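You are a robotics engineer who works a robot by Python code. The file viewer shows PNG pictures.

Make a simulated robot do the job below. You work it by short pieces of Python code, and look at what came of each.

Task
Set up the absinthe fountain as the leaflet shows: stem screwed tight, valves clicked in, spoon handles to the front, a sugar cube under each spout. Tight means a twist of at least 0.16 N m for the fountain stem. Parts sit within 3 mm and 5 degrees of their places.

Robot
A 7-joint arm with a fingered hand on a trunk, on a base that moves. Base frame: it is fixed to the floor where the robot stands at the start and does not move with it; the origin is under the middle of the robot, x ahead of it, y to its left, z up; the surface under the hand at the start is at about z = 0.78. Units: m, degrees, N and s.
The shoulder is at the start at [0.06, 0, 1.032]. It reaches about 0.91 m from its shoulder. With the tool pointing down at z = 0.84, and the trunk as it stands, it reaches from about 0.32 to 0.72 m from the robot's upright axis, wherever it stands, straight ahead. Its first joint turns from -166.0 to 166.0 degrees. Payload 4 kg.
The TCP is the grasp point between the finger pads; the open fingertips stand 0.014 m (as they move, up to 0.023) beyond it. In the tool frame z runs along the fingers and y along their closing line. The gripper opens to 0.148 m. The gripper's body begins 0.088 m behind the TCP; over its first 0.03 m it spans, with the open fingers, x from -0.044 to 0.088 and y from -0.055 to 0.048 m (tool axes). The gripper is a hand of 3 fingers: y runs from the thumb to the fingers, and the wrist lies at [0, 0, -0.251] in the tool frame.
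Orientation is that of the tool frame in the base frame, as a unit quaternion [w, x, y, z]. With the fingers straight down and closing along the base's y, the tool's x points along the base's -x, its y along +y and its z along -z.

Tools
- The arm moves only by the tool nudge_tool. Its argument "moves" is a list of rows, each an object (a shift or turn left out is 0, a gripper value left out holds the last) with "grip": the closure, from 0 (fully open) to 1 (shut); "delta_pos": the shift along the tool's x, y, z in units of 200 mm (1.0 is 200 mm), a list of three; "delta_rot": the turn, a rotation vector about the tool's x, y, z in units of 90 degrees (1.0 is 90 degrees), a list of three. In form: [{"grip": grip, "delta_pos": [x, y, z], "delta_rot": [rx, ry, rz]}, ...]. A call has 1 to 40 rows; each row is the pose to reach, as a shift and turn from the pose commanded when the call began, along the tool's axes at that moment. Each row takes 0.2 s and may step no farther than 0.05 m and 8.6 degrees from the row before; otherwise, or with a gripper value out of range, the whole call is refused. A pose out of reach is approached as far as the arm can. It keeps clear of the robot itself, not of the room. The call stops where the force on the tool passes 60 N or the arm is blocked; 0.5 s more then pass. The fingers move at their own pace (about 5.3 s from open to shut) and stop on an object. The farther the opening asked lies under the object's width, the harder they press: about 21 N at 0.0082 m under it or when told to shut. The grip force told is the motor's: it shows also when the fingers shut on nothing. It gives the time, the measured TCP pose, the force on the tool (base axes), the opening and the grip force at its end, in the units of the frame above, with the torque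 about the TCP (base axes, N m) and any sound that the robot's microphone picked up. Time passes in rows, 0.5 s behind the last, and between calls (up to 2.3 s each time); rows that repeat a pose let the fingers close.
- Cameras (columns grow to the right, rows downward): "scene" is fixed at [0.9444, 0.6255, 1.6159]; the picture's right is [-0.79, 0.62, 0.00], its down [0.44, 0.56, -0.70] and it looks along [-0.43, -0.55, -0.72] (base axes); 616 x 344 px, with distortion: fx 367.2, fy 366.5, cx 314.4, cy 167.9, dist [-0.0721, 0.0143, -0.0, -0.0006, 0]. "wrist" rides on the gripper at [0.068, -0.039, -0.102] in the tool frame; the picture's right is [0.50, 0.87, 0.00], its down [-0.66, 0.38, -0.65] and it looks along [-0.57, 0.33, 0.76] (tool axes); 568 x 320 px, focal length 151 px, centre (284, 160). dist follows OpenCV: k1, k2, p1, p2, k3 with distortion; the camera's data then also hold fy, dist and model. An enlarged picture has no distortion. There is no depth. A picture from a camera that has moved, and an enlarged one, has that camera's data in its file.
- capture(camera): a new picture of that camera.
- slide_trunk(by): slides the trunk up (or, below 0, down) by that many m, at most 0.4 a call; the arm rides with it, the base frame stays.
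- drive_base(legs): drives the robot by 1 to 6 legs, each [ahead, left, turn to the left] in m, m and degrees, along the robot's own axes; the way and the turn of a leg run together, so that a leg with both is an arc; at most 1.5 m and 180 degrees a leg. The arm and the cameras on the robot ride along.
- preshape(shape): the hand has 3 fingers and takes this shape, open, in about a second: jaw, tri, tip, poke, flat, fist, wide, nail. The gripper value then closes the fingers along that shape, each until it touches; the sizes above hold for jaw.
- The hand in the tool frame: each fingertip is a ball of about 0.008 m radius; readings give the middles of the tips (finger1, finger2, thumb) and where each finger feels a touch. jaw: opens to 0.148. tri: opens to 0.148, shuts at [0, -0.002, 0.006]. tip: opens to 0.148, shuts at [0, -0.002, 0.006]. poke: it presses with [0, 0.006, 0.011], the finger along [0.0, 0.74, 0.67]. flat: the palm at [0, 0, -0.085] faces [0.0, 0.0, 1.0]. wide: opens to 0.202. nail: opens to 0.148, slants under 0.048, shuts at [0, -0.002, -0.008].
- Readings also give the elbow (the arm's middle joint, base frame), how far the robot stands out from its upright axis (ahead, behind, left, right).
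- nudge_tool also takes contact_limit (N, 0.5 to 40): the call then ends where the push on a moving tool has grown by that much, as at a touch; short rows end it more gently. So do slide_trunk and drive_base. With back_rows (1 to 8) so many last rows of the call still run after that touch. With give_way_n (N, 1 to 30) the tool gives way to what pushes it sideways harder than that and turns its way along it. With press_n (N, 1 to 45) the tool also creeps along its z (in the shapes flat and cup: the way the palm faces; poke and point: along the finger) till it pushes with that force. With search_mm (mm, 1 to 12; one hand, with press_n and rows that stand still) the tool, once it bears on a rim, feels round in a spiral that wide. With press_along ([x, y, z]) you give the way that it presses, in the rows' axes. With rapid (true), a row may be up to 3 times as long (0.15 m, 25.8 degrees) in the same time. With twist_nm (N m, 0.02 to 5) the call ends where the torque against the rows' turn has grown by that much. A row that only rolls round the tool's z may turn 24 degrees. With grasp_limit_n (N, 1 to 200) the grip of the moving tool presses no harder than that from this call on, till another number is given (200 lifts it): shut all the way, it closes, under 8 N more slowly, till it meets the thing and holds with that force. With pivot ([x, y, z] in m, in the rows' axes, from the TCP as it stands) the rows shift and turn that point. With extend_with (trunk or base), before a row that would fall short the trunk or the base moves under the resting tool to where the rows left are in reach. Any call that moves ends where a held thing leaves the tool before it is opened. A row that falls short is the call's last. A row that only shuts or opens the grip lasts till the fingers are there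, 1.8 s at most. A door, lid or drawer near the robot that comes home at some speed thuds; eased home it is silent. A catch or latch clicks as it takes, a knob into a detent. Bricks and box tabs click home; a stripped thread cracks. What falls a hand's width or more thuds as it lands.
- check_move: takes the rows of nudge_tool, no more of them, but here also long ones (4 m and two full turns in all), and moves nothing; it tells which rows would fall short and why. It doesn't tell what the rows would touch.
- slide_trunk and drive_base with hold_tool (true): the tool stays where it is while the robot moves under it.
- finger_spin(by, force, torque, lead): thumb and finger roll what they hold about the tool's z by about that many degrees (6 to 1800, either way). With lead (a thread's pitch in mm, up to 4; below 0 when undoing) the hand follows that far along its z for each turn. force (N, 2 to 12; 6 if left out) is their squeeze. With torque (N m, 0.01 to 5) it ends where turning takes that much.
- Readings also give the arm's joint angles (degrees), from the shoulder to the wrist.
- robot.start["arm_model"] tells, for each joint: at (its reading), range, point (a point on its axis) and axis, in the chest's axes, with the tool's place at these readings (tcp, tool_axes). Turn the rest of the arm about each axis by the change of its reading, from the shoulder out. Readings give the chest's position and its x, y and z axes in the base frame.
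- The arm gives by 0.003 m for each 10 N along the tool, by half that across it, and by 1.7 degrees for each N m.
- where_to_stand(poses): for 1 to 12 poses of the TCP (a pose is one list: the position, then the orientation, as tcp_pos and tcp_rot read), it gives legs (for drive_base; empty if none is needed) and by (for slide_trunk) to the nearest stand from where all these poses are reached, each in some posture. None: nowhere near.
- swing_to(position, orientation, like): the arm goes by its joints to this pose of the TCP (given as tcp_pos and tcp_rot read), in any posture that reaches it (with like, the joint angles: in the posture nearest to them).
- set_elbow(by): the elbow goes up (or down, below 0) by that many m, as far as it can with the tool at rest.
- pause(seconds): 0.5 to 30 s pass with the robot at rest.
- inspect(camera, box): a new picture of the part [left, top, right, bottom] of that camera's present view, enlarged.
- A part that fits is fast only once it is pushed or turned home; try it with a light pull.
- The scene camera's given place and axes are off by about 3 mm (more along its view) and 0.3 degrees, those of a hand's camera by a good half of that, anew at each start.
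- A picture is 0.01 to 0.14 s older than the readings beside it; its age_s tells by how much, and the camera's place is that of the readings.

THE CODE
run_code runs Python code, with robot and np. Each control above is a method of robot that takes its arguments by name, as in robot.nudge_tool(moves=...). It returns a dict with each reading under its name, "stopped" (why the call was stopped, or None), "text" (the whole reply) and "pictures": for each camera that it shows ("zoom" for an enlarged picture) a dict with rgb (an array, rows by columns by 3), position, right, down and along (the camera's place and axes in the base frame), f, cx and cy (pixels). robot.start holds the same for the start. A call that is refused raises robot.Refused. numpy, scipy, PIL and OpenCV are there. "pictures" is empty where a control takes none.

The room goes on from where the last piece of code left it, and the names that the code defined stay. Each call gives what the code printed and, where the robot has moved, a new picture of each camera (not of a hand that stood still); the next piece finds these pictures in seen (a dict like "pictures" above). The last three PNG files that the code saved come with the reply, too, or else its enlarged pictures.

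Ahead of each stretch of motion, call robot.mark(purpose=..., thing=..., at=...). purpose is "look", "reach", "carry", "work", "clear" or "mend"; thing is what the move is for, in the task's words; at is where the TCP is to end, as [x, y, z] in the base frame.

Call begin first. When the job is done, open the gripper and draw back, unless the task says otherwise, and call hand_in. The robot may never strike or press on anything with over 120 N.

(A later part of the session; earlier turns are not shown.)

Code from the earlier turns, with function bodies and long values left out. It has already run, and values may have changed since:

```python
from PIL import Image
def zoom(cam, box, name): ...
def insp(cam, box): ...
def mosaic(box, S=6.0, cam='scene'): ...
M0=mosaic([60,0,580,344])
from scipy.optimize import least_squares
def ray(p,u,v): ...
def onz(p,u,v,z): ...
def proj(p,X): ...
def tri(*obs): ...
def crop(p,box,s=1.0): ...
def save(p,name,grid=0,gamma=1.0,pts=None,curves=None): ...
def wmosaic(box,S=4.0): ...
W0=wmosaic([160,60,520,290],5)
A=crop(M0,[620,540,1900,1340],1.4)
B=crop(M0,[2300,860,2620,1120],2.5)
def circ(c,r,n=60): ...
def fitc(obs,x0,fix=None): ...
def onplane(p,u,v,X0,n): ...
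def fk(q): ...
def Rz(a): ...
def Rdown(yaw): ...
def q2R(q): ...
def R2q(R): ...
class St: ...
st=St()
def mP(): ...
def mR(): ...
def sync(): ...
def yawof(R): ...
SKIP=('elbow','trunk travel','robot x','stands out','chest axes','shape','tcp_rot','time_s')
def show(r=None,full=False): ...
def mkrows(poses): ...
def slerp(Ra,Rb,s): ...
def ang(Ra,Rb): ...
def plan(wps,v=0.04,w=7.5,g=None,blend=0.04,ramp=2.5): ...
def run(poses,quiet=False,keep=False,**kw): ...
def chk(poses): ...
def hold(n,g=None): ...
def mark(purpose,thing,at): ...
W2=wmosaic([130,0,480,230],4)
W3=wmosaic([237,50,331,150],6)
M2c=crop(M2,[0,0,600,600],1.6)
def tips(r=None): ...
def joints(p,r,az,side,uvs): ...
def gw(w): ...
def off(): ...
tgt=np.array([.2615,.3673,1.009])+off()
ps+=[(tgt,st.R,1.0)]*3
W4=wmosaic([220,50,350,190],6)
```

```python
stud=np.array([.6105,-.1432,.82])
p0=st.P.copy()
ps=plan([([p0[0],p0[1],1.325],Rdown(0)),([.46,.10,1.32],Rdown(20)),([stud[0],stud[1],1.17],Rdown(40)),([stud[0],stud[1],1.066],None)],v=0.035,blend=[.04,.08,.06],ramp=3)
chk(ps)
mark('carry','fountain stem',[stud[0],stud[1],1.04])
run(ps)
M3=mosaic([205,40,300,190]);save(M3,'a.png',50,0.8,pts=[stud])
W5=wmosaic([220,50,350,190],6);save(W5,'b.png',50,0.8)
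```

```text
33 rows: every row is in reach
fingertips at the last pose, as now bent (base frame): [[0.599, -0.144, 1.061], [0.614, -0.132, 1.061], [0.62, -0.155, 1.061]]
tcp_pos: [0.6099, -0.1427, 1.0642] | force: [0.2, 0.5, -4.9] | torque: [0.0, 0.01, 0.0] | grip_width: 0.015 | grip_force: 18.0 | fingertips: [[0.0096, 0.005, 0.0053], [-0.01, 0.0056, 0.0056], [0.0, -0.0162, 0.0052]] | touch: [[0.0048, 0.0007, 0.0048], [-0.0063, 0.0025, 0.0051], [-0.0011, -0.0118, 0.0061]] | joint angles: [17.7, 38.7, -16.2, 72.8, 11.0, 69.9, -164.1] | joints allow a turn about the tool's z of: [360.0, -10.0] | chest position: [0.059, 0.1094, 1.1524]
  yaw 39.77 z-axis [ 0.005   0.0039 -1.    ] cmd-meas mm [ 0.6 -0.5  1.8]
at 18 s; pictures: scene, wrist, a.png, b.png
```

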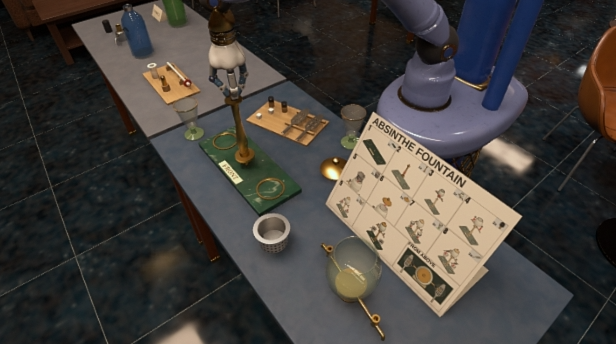

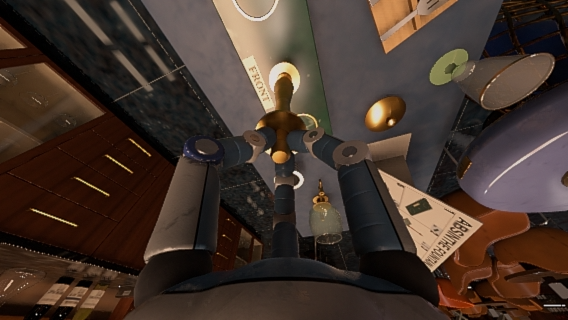

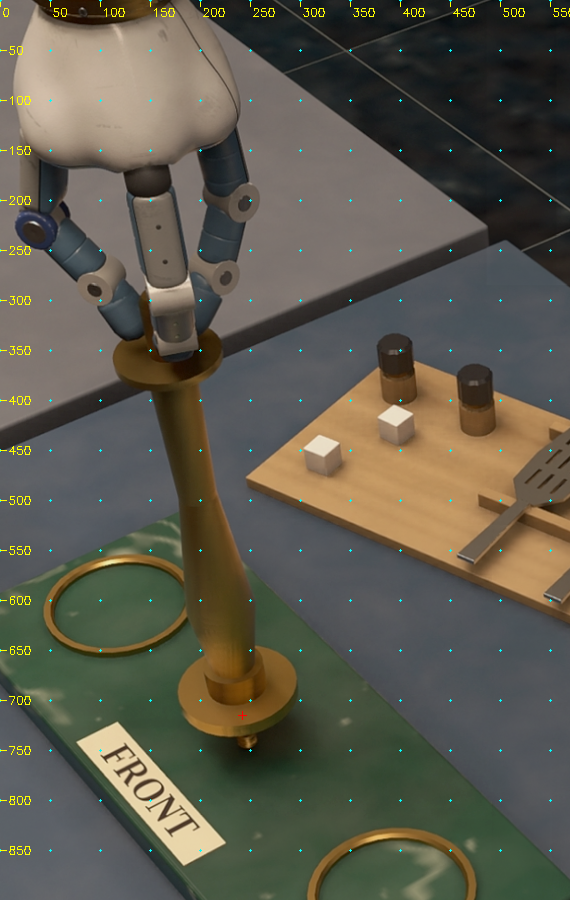

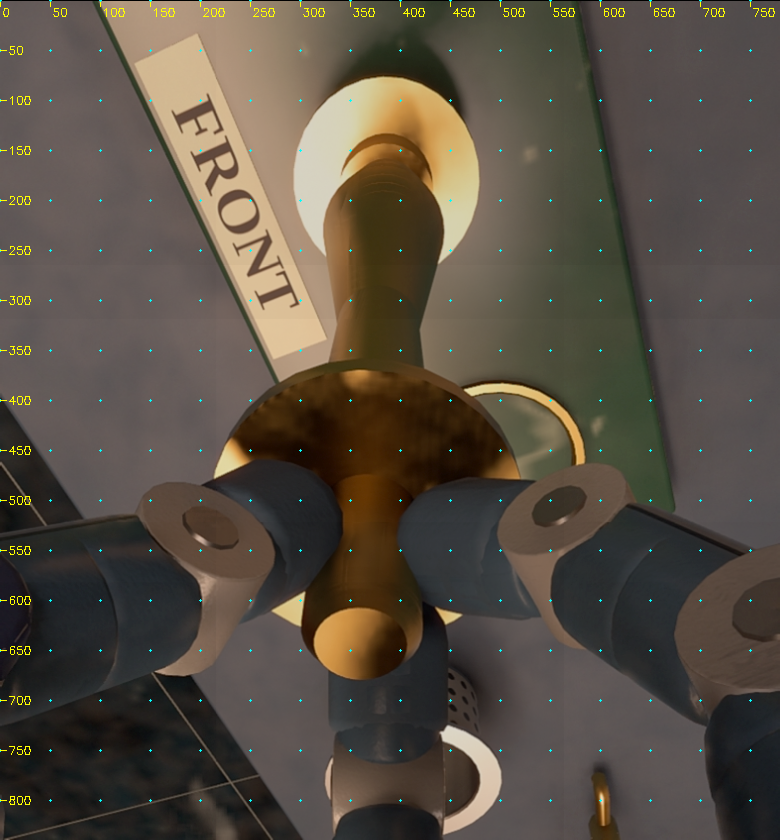

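```python
from scipy.ndimage import map_coordinates, gaussian_filter
def edgepts(p,c,r,angs,win=4,thr=4):
    im=gaussian_filter(p['rgb'].astype(float),(1,1,0));out=[]
    for a in np.radians(angs):
        e=np.array([np.cos(a),np.sin(a),0]);t=np.array([-np.sin(a),np.cos(a),0])
        X=np.array(c)+r*e;u=proj(p,X);tt=proj(p,X+1e-4*t)-u;tt/=np.linalg.norm(tt);n=np.array([tt[1],-tt[0]])
        s=np.arange(-win,win+.01,.25);xy=u[None]+s[:,None]*n
        if xy.min()<1 or xy[:,0].max()>im.shape[1]-2 or xy[:,1].max()>im.shape[0]-2: continue
        v=np.stack([map_coordinates(im[...,ch],[xy[:,1],xy[:,0]],order=1) for ch in range(3)],1)
        g=gaussian_filter(np.linalg.norm(np.gradient(v,s,axis=0),axis=1),2);i=g.argmax()
        if g[i]>thr and 0<i<len(s)-1: out.append(tuple(xy[i]))
    return out
def fitc(obs,x0,fix=None):
    fix=fix or {}
    free=[i for i in range(4) if i not in fix]
    def full(x):
        y=np.array(x0,float);y[free]=x
        for i,v in fix.items(): y[i]=v
        return y
    def res(x):
        y=full(x);o=[]
        for p,pts in obs:
            for u,v in pts:
                X=onz(p,u,v,y[2]);o.append(np.hypot(*(X[:2]-y[:2]))-y[3])
        return o
    s=least_squares(res,np.array(x0,float)[free],x_scale=0.01)
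    s=least_squares(res,s.x,x_scale=0.01,loss='cauchy',f_scale=0.0003)
    return full(s.x),round(float(np.median(np.abs(s.fun))),5)
fW=[(293,180),(479,178),(386,76),(325,255),(445,262)]
fM=[(178,690),(297,680),(232,722),(262,648)]
print('both',fitc([(W5,fW),(M3,fM)],[.61,-.14,.84,.03]))
for z in (.840,.843): print(z,fitc([(W5,fW)],[.61,-.14,.84,.03],{2:z}),fitc([(M3,fM)],[.61,-.14,.84,.03],{2:z}))
print('pin top',onz(W5,360,642,1.0755),'disk',fitc([(M3,[(113,355),(223,351),(168,386),(130,377)])],[.61,-.14,1.045,.024],{2:1.0455}))
print('label',onz(W5,198,34,.801),onz(W5,135,63,.801),onz(W5,326,339,.801),onz(W5,274,360,.801))
W6=wmosaic([200,0,540,260],4);save(W6,'a.png',100,0.8)
save(crop(W2,[0,0,1000,920],1.3),'b.png',100,0.8);W2c=crop(W2,[0,0,1000,920],1.3)
```

```text
both (array([ 0.6091, -0.144 ,  0.8433,  0.0302]), 0.00015)
0.84 (array([ 0.6095, -0.1433,  0.84  ,  0.0306]), 7e-05) (array([ 0.61  , -0.1464,  0.84  ,  0.0284]), 2e-05)
0.843 (array([ 0.6093, -0.144 ,  0.843 ,  0.0303]), 7e-05) (array([ 0.6113, -0.1434,  0.843 ,  0.0283]), 2e-05)
pin top [ 0.6124 -0.1457  1.0755] disk (array([ 0.6134, -0.1427,  1.0455,  0.0241]), 3e-05)
label [ 0.6559 -0.1997  0.801 ] [ 0.68   -0.1998  0.801 ] [ 0.6557 -0.0891  0.801 ] [ 0.6795 -0.0884  0.801 ]
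at 18 s; pictures: a.png, b.png
```

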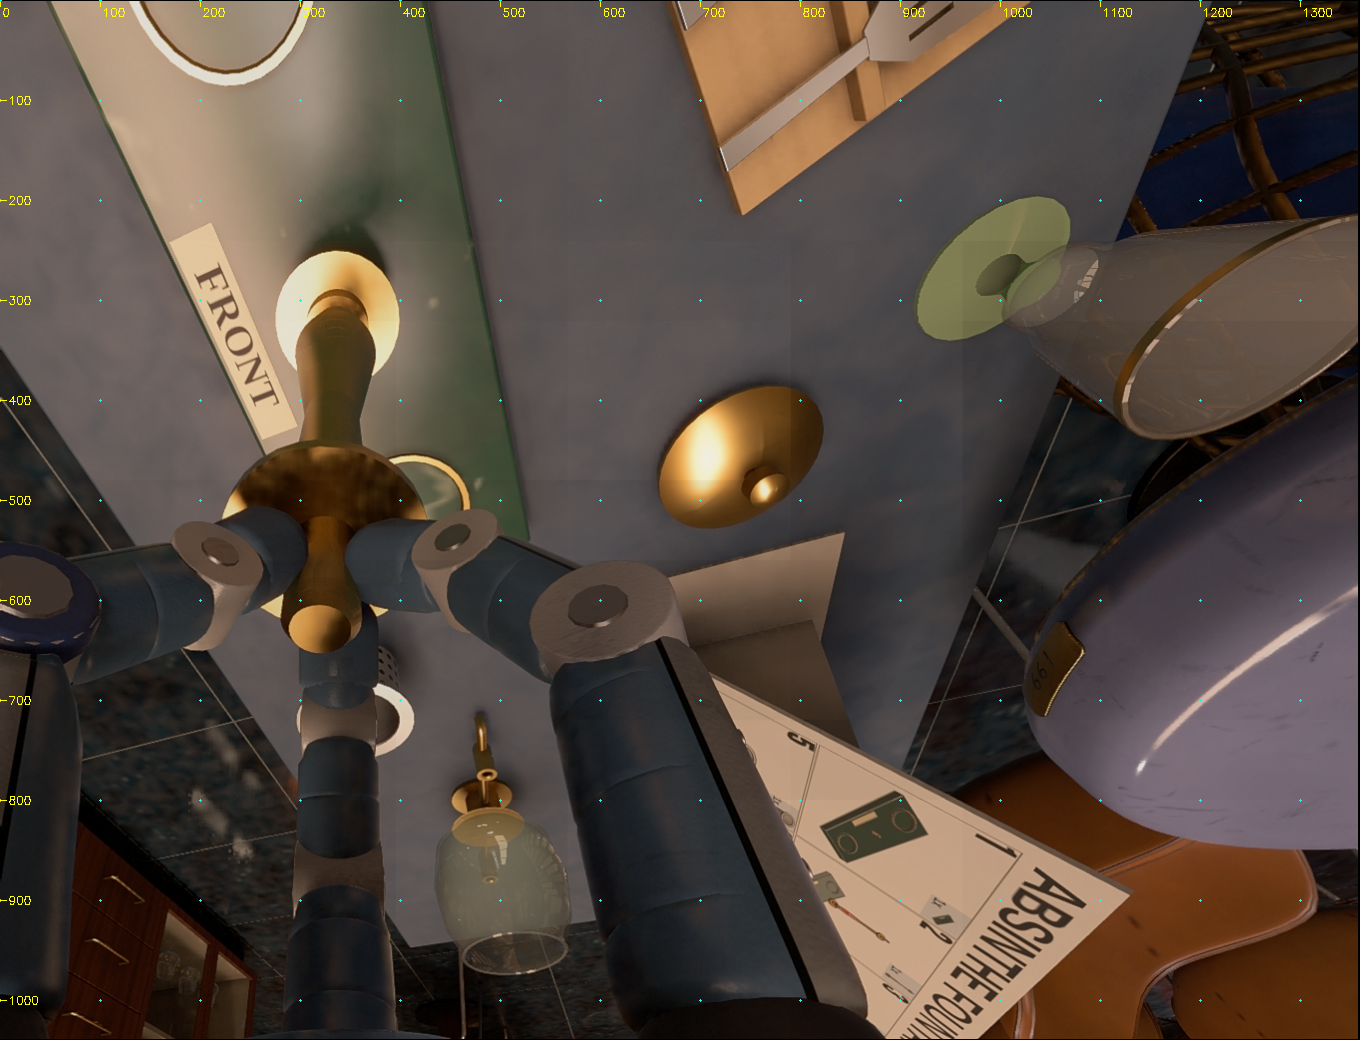

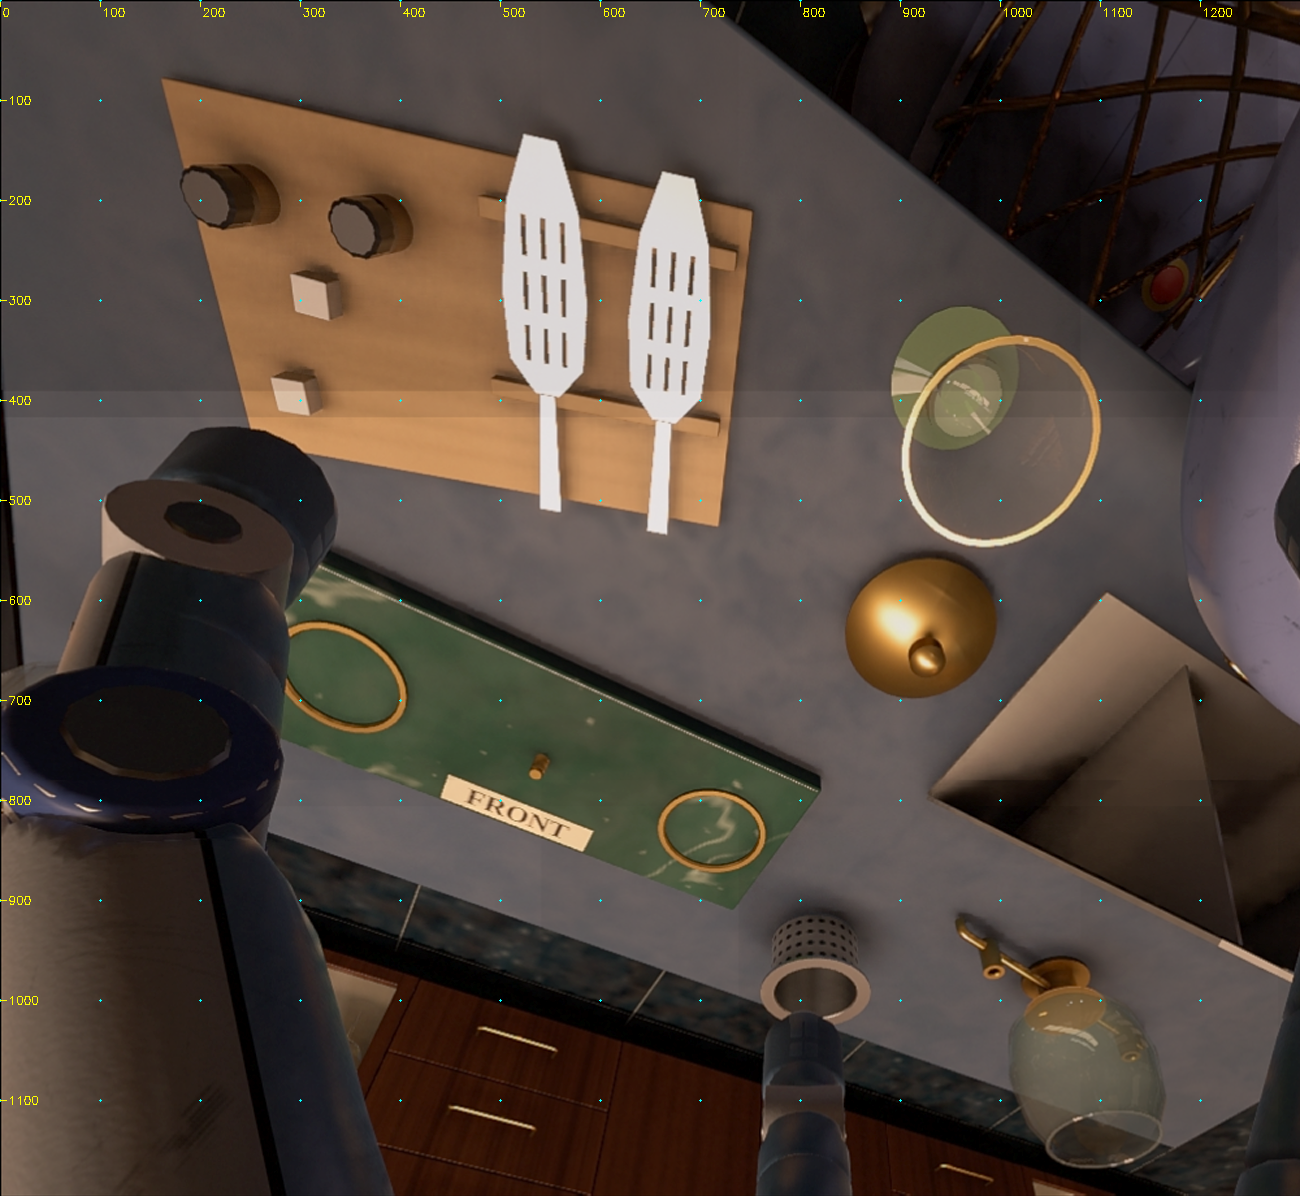

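```python
p0=st.P.copy()
mark('carry','fountain stem',p0+[0.0006,0,-.03])
ps=plan([(p0+[.0006,0.0002,-.010],None),(p0+[.0006,0.0002,-.034],None)],v=0.004,ramp=1)
run(ps,contact_limit=4)
M3=mosaic([205,40,300,190]);save(M3,'a.png',50,0.8)
```

```text
tcp_pos: [0.6101, -0.1431, 1.0476] | force: [-0.1, -0.3, -4.4] | torque: [-0.01, -0.03, -0.03] | grip_width: 0.015 | grip_force: 18.0 | fingertips: [[0.0096, 0.005, 0.0053], [-0.01, 0.0056, 0.0056], [0.0, -0.0162, 0.0052]] | touch: [[0.0051, 0.0009, 0.0044], [-0.0059, 0.0022, 0.0049], [-0.0004, -0.0119, 0.0048]] | joint angles: [17.8, 39.7, -15.7, 74.1, 11.1, 67.5, -164.1] | joints allow a turn about the tool's z of: [360.0, -10.0] | chest position: [0.0589, 0.1095, 1.1524] | stopped in row 7: the force on the tool changed by as much as was asked; the commanded pose now lies on the row's line, as far along as the tool got
  yaw 39.73 z-axis [ 0.005   0.0039 -1.    ] cmd-meas mm [0. 0. 0.]
at 20 s; pictures: scene, wrist, a.png
```

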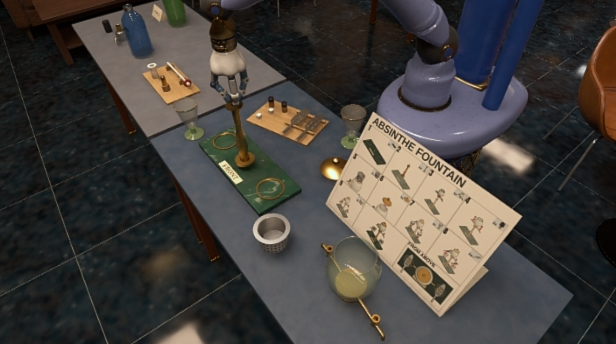

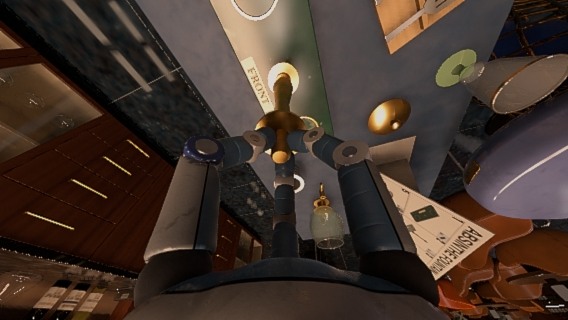

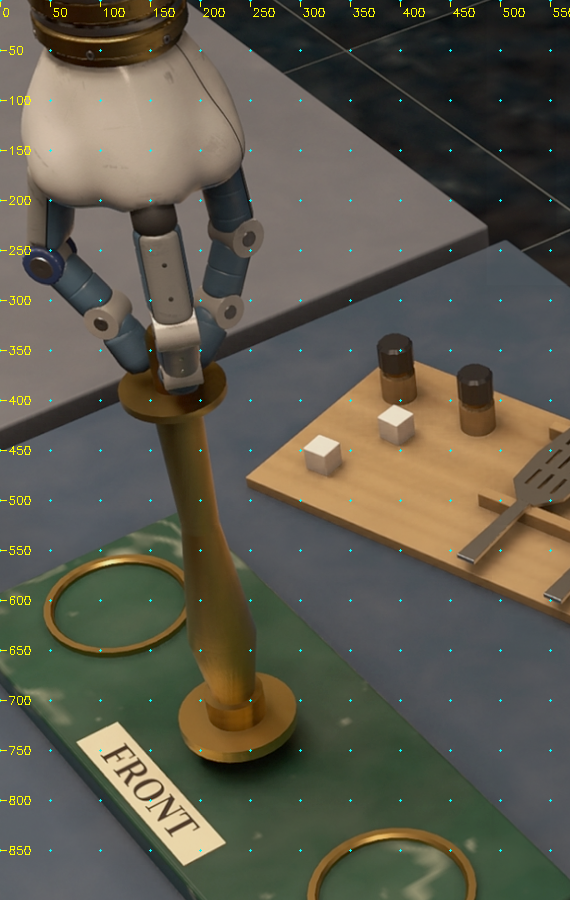

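```python
def around(p,X,half,s):
    u,v=proj(p,X);return crop(p,[u-half,v-half,u+half,v+half],s)
a=around(M0,[.6105,-.1432,.82],75,4);b=around(M3,[.6105,-.1432,.82],75,4)
for z in (.8179+.007,):
    c=[.6105,-.1432,z]
    e=edgepts(M3,c,.0295,list(range(-90,50,6))+list(range(100,220,6)),win=4)
    ft,_=fitc([(M3,e)],c+[.03],{2:z});print('top face',ft,_)
c=[.6105,-.1432,.8179]
e=edgepts(M3,c,.03,range(-15,150,5),win=4)
fb,_=fitc([(M3,e)],c+[.03],{2:.8179});print('bottom',fb,_)
ia=save(a,'a.png',50,0.7,curves=[circ([.6105,-.1432,.8195],.005),circ([.6105,-.1432,.8],.005)])
ib=save(b,'a.png',50,0.7,curves=[circ(ft[:3],ft[3]),circ(fb[:3],fb[3])])
Image.fromarray(np.hstack([ia,ib])).save('a.png')
```

```text
top face [ 0.613  -0.1427  0.8249  0.0298] 6e-05
bottom [ 0.6131 -0.1417  0.8179  0.029 ] 0.00011
at 20 s; pictures: a.png
```

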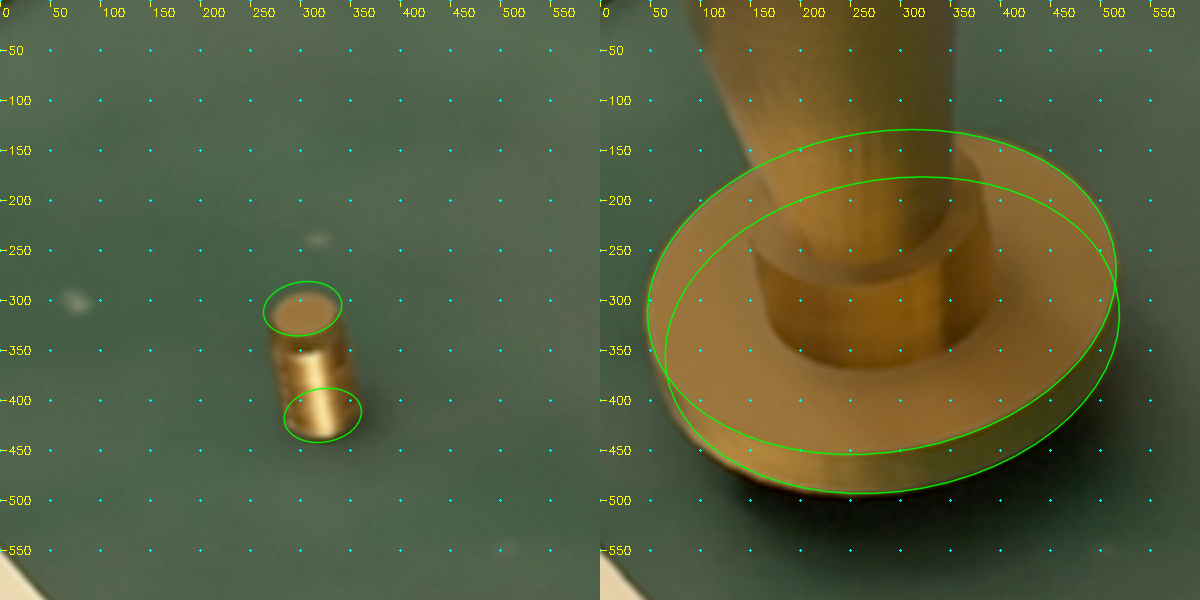

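```python
W7=wmosaic([220,0,350,190],6)
c=[.6105,-.1432,.8255]
e=edgepts(W7,c,.03,range(130,380,5),win=8)
ft,_=fitc([(W7,e)],c+[.03],{2:c[2]});print('top face',ft,_)
e=edgepts(W7,[.6091,-.008,.804],.0412,range(170,290,4),win=5);rl,_=fitc([(W7,e)],[.6091,-.008,.804,.0412],{2:.804,3:.0412});print(rl,_)
e=edgepts(W7,[.6114,-.279,.804],.0412,range(20,130,4),win=5);print(len(e))
save(W7,'a.png',50,0.9,curves=[circ(ft[:3],ft[3]),circ(rl[:3],rl[3])],pts=[onz(A,u,v,.8005) for u,v in [(514,591),(458,619),(666,760),(608,791),(835,590)]])
```

```text
top face [ 0.6126 -0.1429  0.8255  0.0302] 3e-05
[ 0.6084 -0.008   0.804   0.0412] 7e-05
21
at 20 s; pictures: a.png
```

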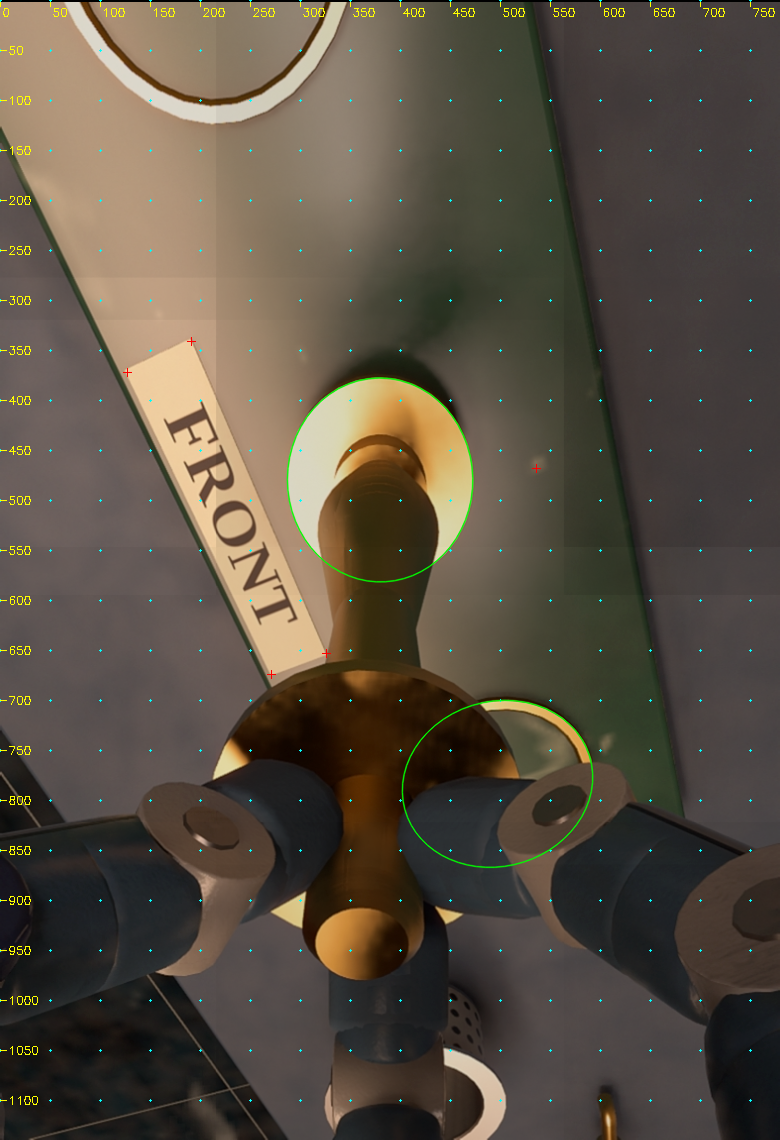

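```python
st.R=Rdown(40)
def run(poses,quiet=False,**kw):
    assert len(poses)<=40,len(poses)
    start=(st.P,st.R)
    r=robot.nudge_tool(moves=mkrows(poses),**kw);st.r=r
    for p in poses:
        if p[2] is not None: st.g=p[2]
    if r['stopped'] or 'press_n' in kw or 'give_way_n' in kw:
        seq=[start]+[(np.array(p[0],float),p[1]) for p in poses];best=None
        for a,b in zip(seq[:-1],seq[1:]):
            for s in np.linspace(0,1,41):
                P=a[0]+(b[0]-a[0])*s;R=slerp(a[1],b[1],s);d=np.linalg.norm(P-mP())+ang(R,mR())*0.002
                if best is None or d<best[0]: best=(d,P,R)
        st.P,st.R=best[1].copy(),best[2]
        if 'press_n' in kw: st.P[2]=mP()[2]
        if 'search_mm' in kw: st.P=mP()
        if 'give_way_n' in kw: sync()
    else: st.P=np.array(poses[-1][0],float);st.R=poses[-1][1]
    if not quiet: show()
    return r
SKIP=SKIP+('chest position',)
p0=st.P.copy()
mark('carry','fountain stem',p0+[-.0025,0,-.015])
ps=plan([(p0+[-.0025,0.0002,.001],None),(p0+[-.0025,0.0002,-.017],None)],v=0.003,ramp=1,blend=0.001)
run(ps,contact_limit=6)
```

```text
tcp_pos: [0.6086, -0.1405, 1.0477] | force: [0.4, -0.2, -4.2] | torque: [0.01, 0.04, -0.01] | grip_width: 0.0151 | grip_force: 17.8 | fingertips: [[0.0096, 0.005, 0.0053], [-0.01, 0.0056, 0.0056], [0.0, -0.0162, 0.0052]] | touch: [[0.0053, 0.001, 0.0046], [-0.006, 0.0021, 0.0053], [-0.0007, -0.0114, 0.0049]] | joint angles: [17.9, 39.4, -15.6, 74.7, 11.0, 67.3, -164.1] | joints allow a turn about the tool's z of: [360.0, -10.0] | stopped in row 4: the force on the tool changed by as much as was asked; the commanded pose now lies on the row's line, as far along as the tool got
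  yaw 39.73 z-axis [ 0.005   0.0039 -1.    ] cmd-meas mm [-0.1729 -2.4662 -0.0354]
at 22 s; pictures: scene, wrist
```

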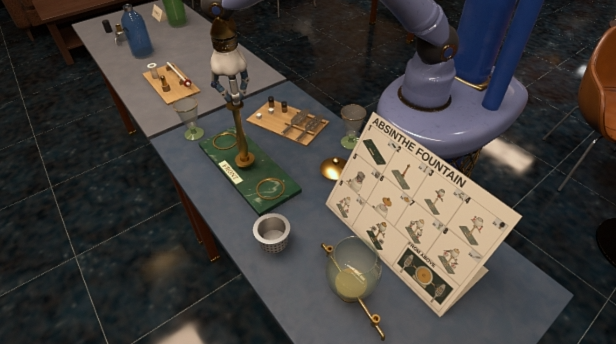

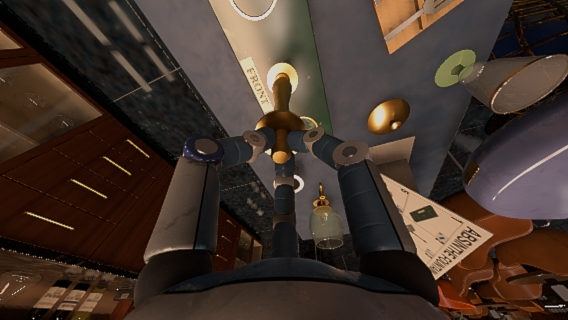

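```python
def stemmeas(zf=None):
    zf=mP()[2]-.2297 if zf is None else zf
    M=mosaic([205,75,300,180]);W=wmosaic([220,50,350,190],6)
    c=[.6115,-.1425,zf+.0075]
    for i in range(2):
        e=edgepts(M,c,.0298,list(range(-90,50,6))+list(range(100,220,6)),win=4 if i==0 else 2)
        ft,_=fitc([(M,e)],list(c)+[.03],{2:c[2]});c=ft[:3]
    print('foot scene',ft,_)
    e=edgepts(W,c,.03,range(130,380,5),win=8)
    fw,_=fitc([(W,e)],list(c)+[.03],{2:c[2]});print('foot wrist',fw,_)
    c=[.611,-.143,zf+.211]
    for i in range(2):
        e=edgepts(M,c,.024,list(range(-60,20,6))+list(range(130,190,6)),win=6 if i==0 else 2)
        fd,_=fitc([(M,e)],list(c)+[.024],{2:c[2],3:.024});c=fd[:3]
    print('disk scene',fd,_)
    save(crop(M,[50,30,400,620],1.5),'a.png',0,0.7,curves=[circ(ft[:3],ft[3]),circ(fd[:3],fd[3])])
    return M,W
M3,W7=stemmeas()
```

```text
foot scene [ 0.613  -0.1422  0.8255  0.03  ] 4e-05
foot wrist [ 0.6134 -0.1424  0.8255  0.0302] 4e-05
disk scene [ 0.6124 -0.143   1.029   0.024 ] 0.0001
at 22 s; pictures: a.png
```

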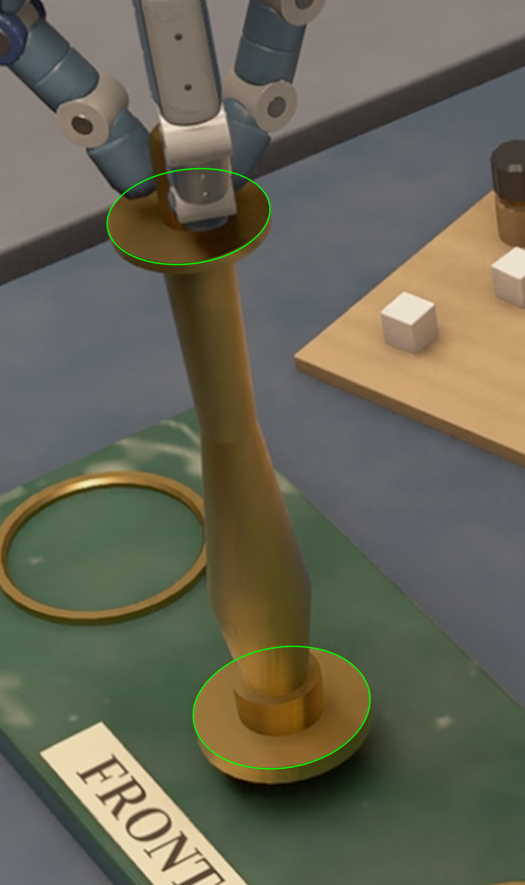

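```python
p0=st.P.copy()
mark('carry','fountain stem',p0+[-.0025,0,-.015])
ps=[(p0+[0,0,.002],st.R,None),(p0+[-.0015,-.0004,.003],st.R,None),(p0+[-.0024,-.0006,.003],st.R,None)]
run(ps)
M3,W7=stemmeas()
```

```text
tcp_pos: [0.6054, -0.1433, 1.0496] | force: [0.0, -1.1, -6.8] | torque: [-0.01, 0.01, -0.01] | grip_width: 0.0157 | grip_force: 18.1 | fingertips: [[0.0096, 0.005, 0.0053], [-0.01, 0.0056, 0.0056], [0.0, -0.0162, 0.0052]] | touch: [[0.0049, 0.0013, 0.0053], [-0.0061, 0.002, 0.0048], [-0.0012, -0.0125, 0.0055]] | joint angles: [18.0, 39.0, -15.6, 75.1, 10.9, 67.3, -164.3] | joints allow a turn about the tool's z of: [360.0, -10.0]
  yaw 39.73 z-axis [ 0.005   0.0039 -1.    ] cmd-meas mm [ 0.6271 -0.2662  1.0646]
foot scene [ 0.6088 -0.1435  0.8274  0.0299] 7e-05
foot wrist [ 0.6089 -0.1442  0.8274  0.0301] 3e-05
disk scene [ 0.6099 -0.144   1.0309  0.024 ] 0.00012
at 23 s; pictures: scene, wrist, a.png
```

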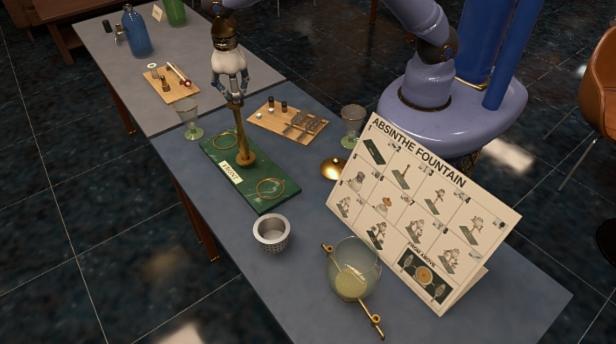

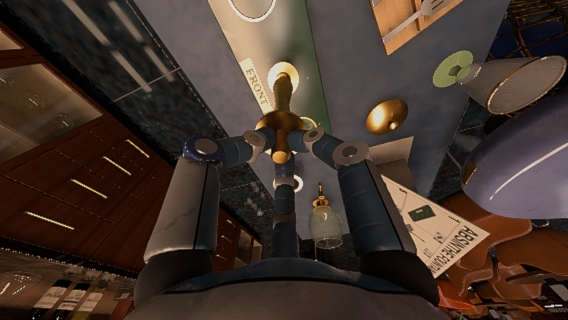

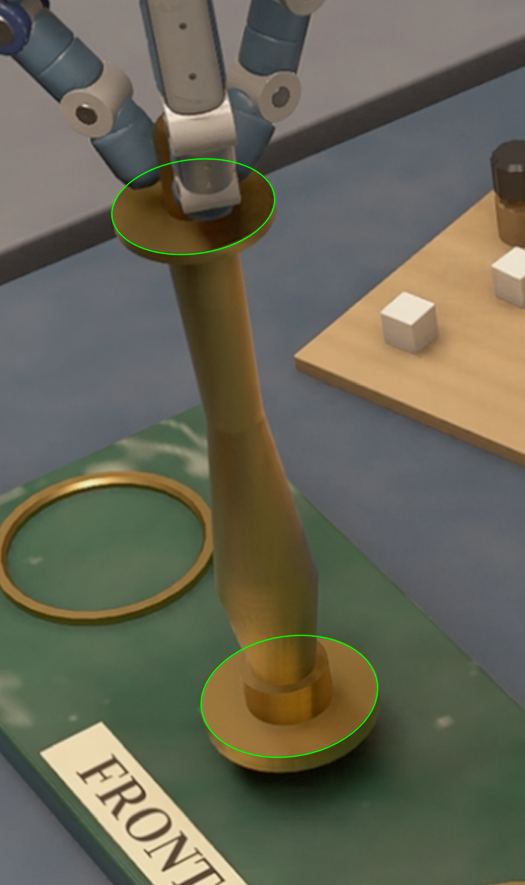

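```python
p0=st.P.copy()
mark('carry','fountain stem',p0+[0,0,-.015])
ps=[(p0+[.0005,.0005,0],st.R,None)]*8
run(ps,press_n=3)
M3,W7=stemmeas()
```

```text
tcp_pos: [0.6063, -0.1431, 1.0407] | force: [-0.1, 0.5, -5.9] | mean force: [0.15, -0.12, -5.91] | torque: [0.02, 0.02, -0.02] | grip_width: 0.0154 | grip_force: 18.1 | fingertips: [[0.0096, 0.005, 0.0053], [-0.01, 0.0056, 0.0056], [0.0, -0.0162, 0.0052]] | touch: [[0.0045, 0.0008, 0.0049], [-0.0067, 0.0013, 0.0049], [-0.0015, -0.0113, 0.0044]] | joint angles: [18.1, 39.4, -15.4, 75.9, 10.9, 66.1, -164.3] | joints allow a turn about the tool's z of: [360.0, -40.0]
  yaw 39.73 z-axis [ 0.005   0.0039 -1.    ] cmd-meas mm [ 0.1021 -0.0912  0.    ]
foot scene [ 0.6098 -0.1438  0.8185  0.03  ] 3e-05
foot wrist [ 0.6086 -0.1454  0.8185  0.0302] 4e-05
disk scene [ 0.6098 -0.1442  1.022   0.024 ] 0.0001
at 25 s; pictures: scene, wrist, a.png
```

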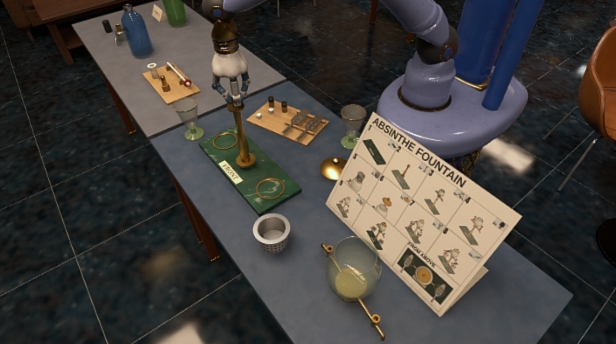

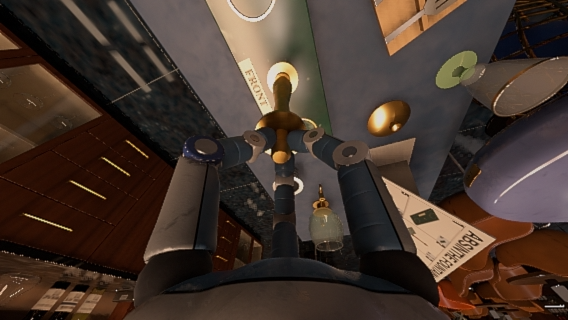

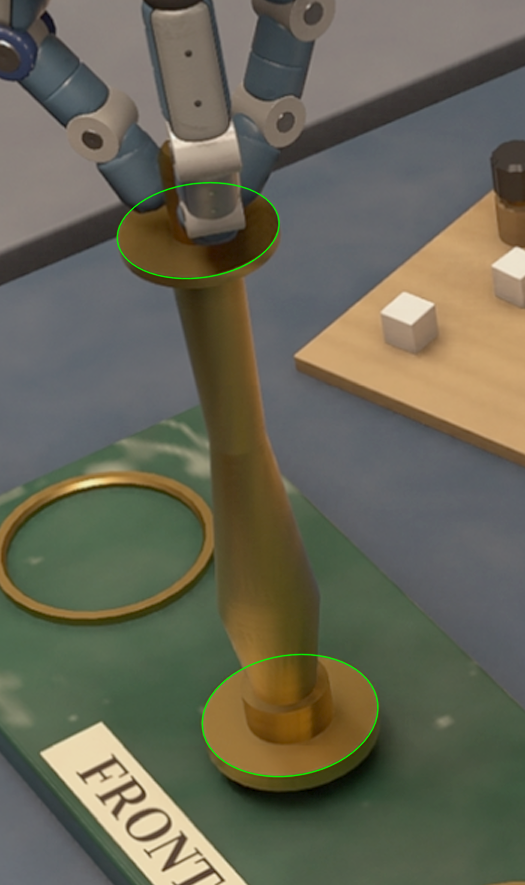

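```python
p0=st.P.copy()
mark('carry','fountain stem',p0+[0,0,-.008])
ps=plan([(p0+[0.0003,0.0005,-.012],None)],v=0.0025,ramp=1)
run(ps,contact_limit=6)
```

```text
tcp_pos: [0.6078, -0.1417, 1.0359] | force: [-0.1, 2.0, -4.0] | torque: [-0.03, 0.06, 0.01] | grip_width: 0.0153 | grip_force: 17.7 | fingertips: [[0.0096, 0.005, 0.0053], [-0.01, 0.0056, 0.0056], [0.0, -0.0162, 0.0052]] | touch: [[0.0049, 0.0014, 0.0053], [-0.0059, 0.0014, 0.0048], [-0.0005, -0.0103, 0.0054]] | joint angles: [18.1, 39.8, -15.1, 76.1, 10.9, 65.5, -164.2] | joints allow a turn about the tool's z of: [360.0, -40.0] | stopped in row 5: the force on the tool changed by as much as was asked; the commanded pose now lies on the row's line, as far along as the tool got
  yaw 39.77 z-axis [ 0.0031  0.0032 -1.    ] cmd-meas mm [-1.2758 -1.2877 -0.084 ]
at 27 s; pictures: scene, wrist
```

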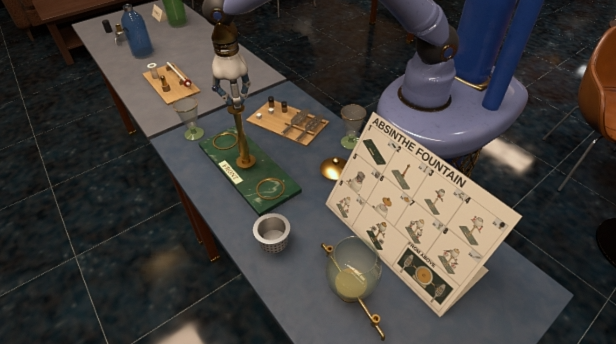

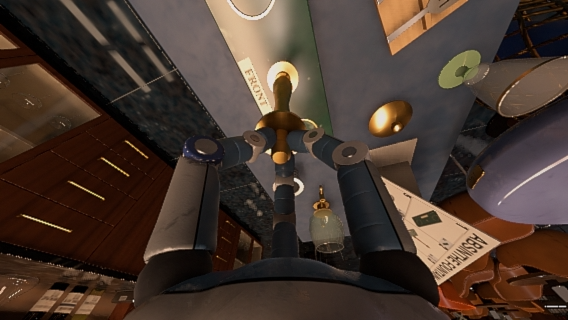

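```python
def roll(deg,step=20,piv=(-.001,-.003,0),g=None,pre=None,post=None,**kw):
    n=int(np.ceil(abs(deg)/step));rows=list(pre or [])
    for i in range(1,n+1):
        row=dict(delta_rot=[0,0,float(deg*i/n/90)])
        if g is not None: row['grip']=g
        rows.append(row)
    for gg in (post or []): rows.append(dict(delta_rot=[0,0,float(deg/90)],grip=gg))
    P0,R0_=st.P.copy(),st.R.copy();j0=st.r['joint angles'][6];y0=yawof(mR())
    r=robot.nudge_tool(moves=rows,pivot=list(piv),**kw);st.r=r
    d=deg if not r['stopped'] else -((yawof(mR())-yawof(R0_)+180)%360-180)
    st.R=R0_@Rz(d);st.P=P0+R0_@np.array(piv)-st.R@np.array(piv)
    if 'press_n' in kw: st.P[2]=mP()[2]
    show();return r
mark('work','fountain stem',[.6103,-.1434,1.033])
roll(320,press_n=6,twist_nm=0.2)
```

```text
tcp_pos: [0.6059, -0.1441, 1.033] | force: [0.6, 0.9, 0.3] | torque: [0.02, 0.04, 0.07] | grip_width: 0.0157 | grip_force: 17.8 | fingertips: [[0.0096, 0.005, 0.0053], [-0.01, 0.0056, 0.0056], [0.0004, -0.0171, 0.0057]] | touch: [[0.0046, 0.0013, 0.0054], [-0.0059, 0.0022, 0.0045], [-0.0005, -0.012, 0.0036]] | joint angles: [-7.5, 57.4, -67.6, 76.3, 52.7, 79.3, 131.4] | joints allow a turn about the tool's z of: [40.0, -360.0]
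  yaw 79.93 z-axis [ 0.0059  0.0023 -1.    ] cmd-meas mm [ 0.1905 -1.0069  0.    ]
at 30 s; pictures: scene, wrist
```

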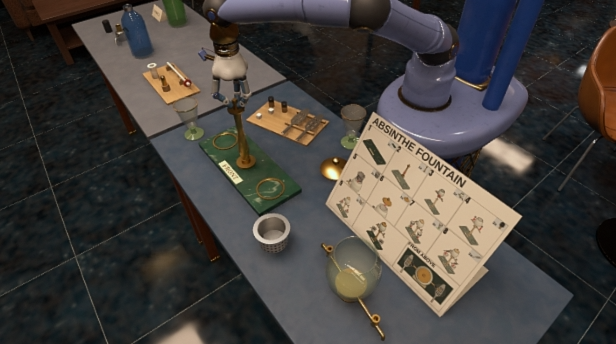

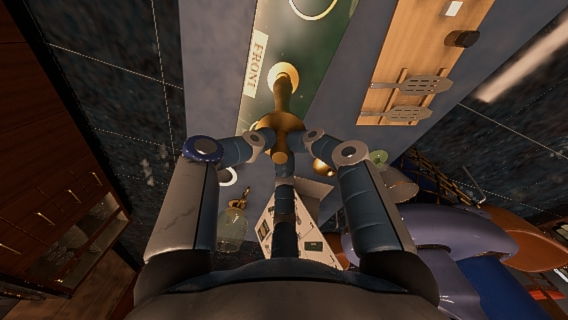

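```python
def stemz():
    M=mosaic([205,75,300,180]);c=[.6104,-.1434,.810]
    for i in range(2):
        e=edgepts(M,c,.03,list(range(-90,50,6))+list(range(100,220,6)),win=4 if i==0 else 2)
        ft,_=fitc([(M,e)],list(c)+[.03],{1:-.1434});c=ft[:3]
    print('foot',ft,_)
    c=[.6104,-.1434,ft[2]+.2035]
    for i in range(2):
        e=edgepts(M,c,.024,list(range(-60,20,6))+list(range(130,190,6)),win=5 if i==0 else 2)
        fd,_=fitc([(M,e)],list(c)+[.024],{2:c[2],3:.024});c=fd[:3]
    print('disk',fd,_)
    save(crop(M,[50,30,400,620],1.0),'a.png',0,0.7,curves=[circ(ft[:3],ft[3]),circ(fd[:3],fd[3])])
stemz();print(st.r['elbow'])
W8=wmosaic([200,0,480,260],4)
```

```text
foot [ 0.6102 -0.1434  0.812   0.03  ] 3e-05
disk [ 0.6109 -0.1428  1.0155  0.024 ] 7e-05
[0.411, 0.1158, 1.3197]
at 30 s; pictures: a.png
```

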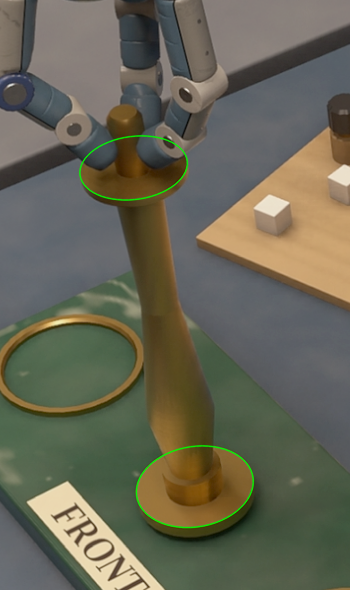

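```python
mark('work','fountain stem',[.6103,-.1434,1.031])
roll(-320,step=23,g=gw(.030),pre=[dict(grip=gw(.030))],post=[1.0])
roll(320,step=18,press_n=2,twist_nm=0.2)
stemz()
```

```text
tcp_pos: [0.6069, -0.1415, 1.0327] | force: [-1.4, 0.4, 0.0] | torque: [0.03, 0.0, 0.03] | grip_width: 0.0129 | grip_force: 12.9 | fingertips: [[0.0085, 0.0053, 0.0069], [-0.0097, 0.0063, 0.0052], [0.0004, -0.0171, 0.0057]] | touch: [[0.0034, 0.0019, 0.0058], [-0.0064, 0.002, 0.0051], [0.0004, -0.0112, 0.0052]] | joint angles: [25.6, 39.2, -2.9, 76.5, 1.9, 64.3, -158.7] | joints allow a turn about the tool's z of: [360.0, -40.0]
  yaw 39.99 z-axis [-0.0019 -0.0007 -1.    ] cmd-meas mm [-0.3758 -1.4877  0.3   ]
tcp_pos: [0.6062, -0.1445, 1.029] | force: [-0.8, -2.1, 2.6] | torque: [-0.01, -0.08, 0.02] | grip_width: 0.0131 | grip_force: 18.1 | fingertips: [[0.0087, 0.0036, 0.0051], [-0.0102, 0.0059, 0.0048], [0.0004, -0.0171, 0.0057]] | touch: [[0.0026, 0.0018, 0.0044], [-0.0076, 0.0027, 0.0051], [0.0001, -0.0123, 0.0044]] | joint angles: [-5.4, 54.1, -61.1, 76.4, 47.0, 75.8, 134.1] | joints allow a turn about the tool's z of: [40.0, -360.0]
  yaw 80.02 z-axis [ 0.0028 -0.0002 -1.    ] cmd-meas mm [-0.1095 -0.6069  0.    ]
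foot [ 0.6101 -0.1434  0.8107  0.03  ] 4e-05
disk [ 0.611  -0.1426  1.0142  0.024 ] 0.00012
at 41 s; pictures: scene, wrist, a.png
```

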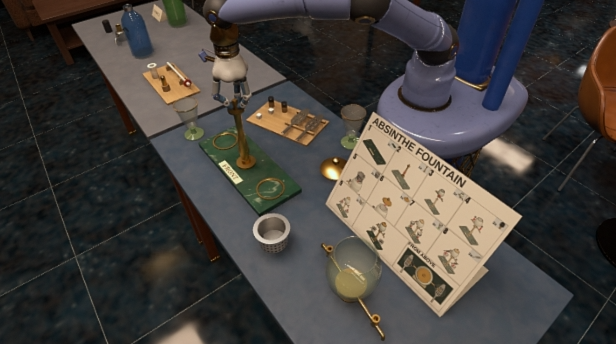

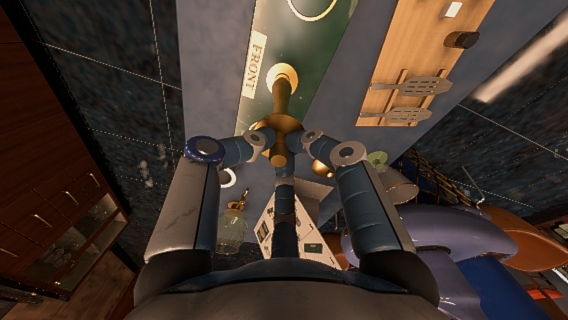

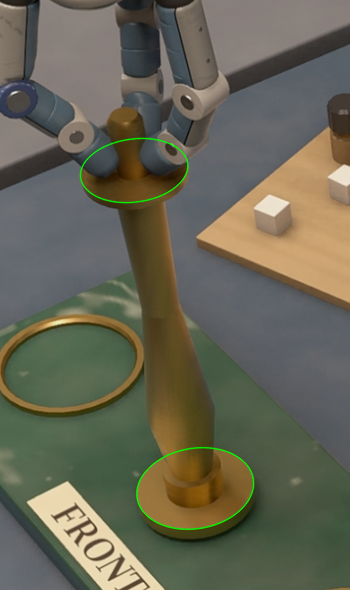

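```python
def roll(deg,step=20,piv=(-.001,-.003,0),g=None,pre=None,post=None,up=0.0,**kw):
    n=int(np.ceil(abs(deg)/step));rows=list(pre or []);dp=[0,0,float(-up/0.2)]
    angs=[deg*i/n for i in range(1,n+1)]
    if up: angs=[np.sign(deg)*8]+[np.sign(deg)*8+(deg-np.sign(deg)*8)*i/n for i in range(1,n+1)]
    for a in angs:
        row=dict(delta_rot=[0,0,float(a/90)],delta_pos=dp)
        if g is not None: row['grip']=g
        rows.append(row)
    for gg in (post or []): rows.append(dict(delta_rot=[0,0,float(deg/90)],delta_pos=dp,grip=gg))
    P0,R0_=st.P.copy(),st.R.copy()
    r=robot.nudge_tool(moves=rows,pivot=list(piv),**kw);st.r=r
    d=deg if not r['stopped'] else -((yawof(mR())-yawof(R0_)+180)%360-180)
    st.R=R0_@Rz(d);st.P=P0+R0_@np.array(piv)-st.R@np.array(piv)+[0,0,up]
    if 'press_n' in kw: st.P[2]=mP()[2]
    show();return r
SKIP=SKIP+('joints allow',)
mark('work','fountain stem',[.6103,-.1434,1.030])
roll(-320,step=23,g=gw(.030),pre=[dict(grip=gw(.030))],post=[1.0],up=.003)
roll(320,step=18,press_n=1,twist_nm=0.2)
stemz()
```

```text
tcp_pos: [0.6064, -0.1404, 1.0307] | force: [-1.5, 0.5, -0.6] | torque: [-0.03, 0.0, 0.02] | grip_width: 0.0139 | grip_force: 12.1 | fingertips: [[0.0071, 0.0054, 0.0052], [-0.0101, 0.007, 0.0066], [0.0004, -0.0171, 0.0057]] | touch: [[0.0042, 0.0007, 0.0045], [-0.0071, 0.0017, 0.0058], [-0.0014, -0.012, 0.0053]] | joint angles: [31.1, 39.6, 5.9, 76.4, -4.2, 64.4, -154.4]
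  yaw 39.77 z-axis [-0.0026  0.0012 -1.    ] cmd-meas mm [ 0.1242 -2.5877  1.3   ]
tcp_pos: [0.6046, -0.1448, 1.028] | force: [-1.5, -3.1, 2.2] | torque: [-0.01, -0.06, 0.0] | grip_width: 0.0144 | grip_force: 17.9 | fingertips: [[0.0065, 0.0044, 0.0053], [-0.0096, 0.0058, 0.005], [0.0004, -0.0171, 0.0057]] | touch: [[0.0021, 0.0009, 0.0054], [-0.0061, 0.0017, 0.0052], [-0.0007, -0.0124, 0.0043]] | joint angles: [-3.2, 51.8, -55.8, 76.3, 42.7, 73.8, 136.6]
  yaw 79.70 z-axis [-0.0026  0.0031 -1.    ] cmd-meas mm [ 1.4905 -0.3069  0.    ]
foot [ 0.6102 -0.1434  0.8094  0.0301] 4e-05
disk [ 0.611  -0.1426  1.0129  0.024 ] 8e-05
at 52 s; pictures: scene, wrist, a.png
```

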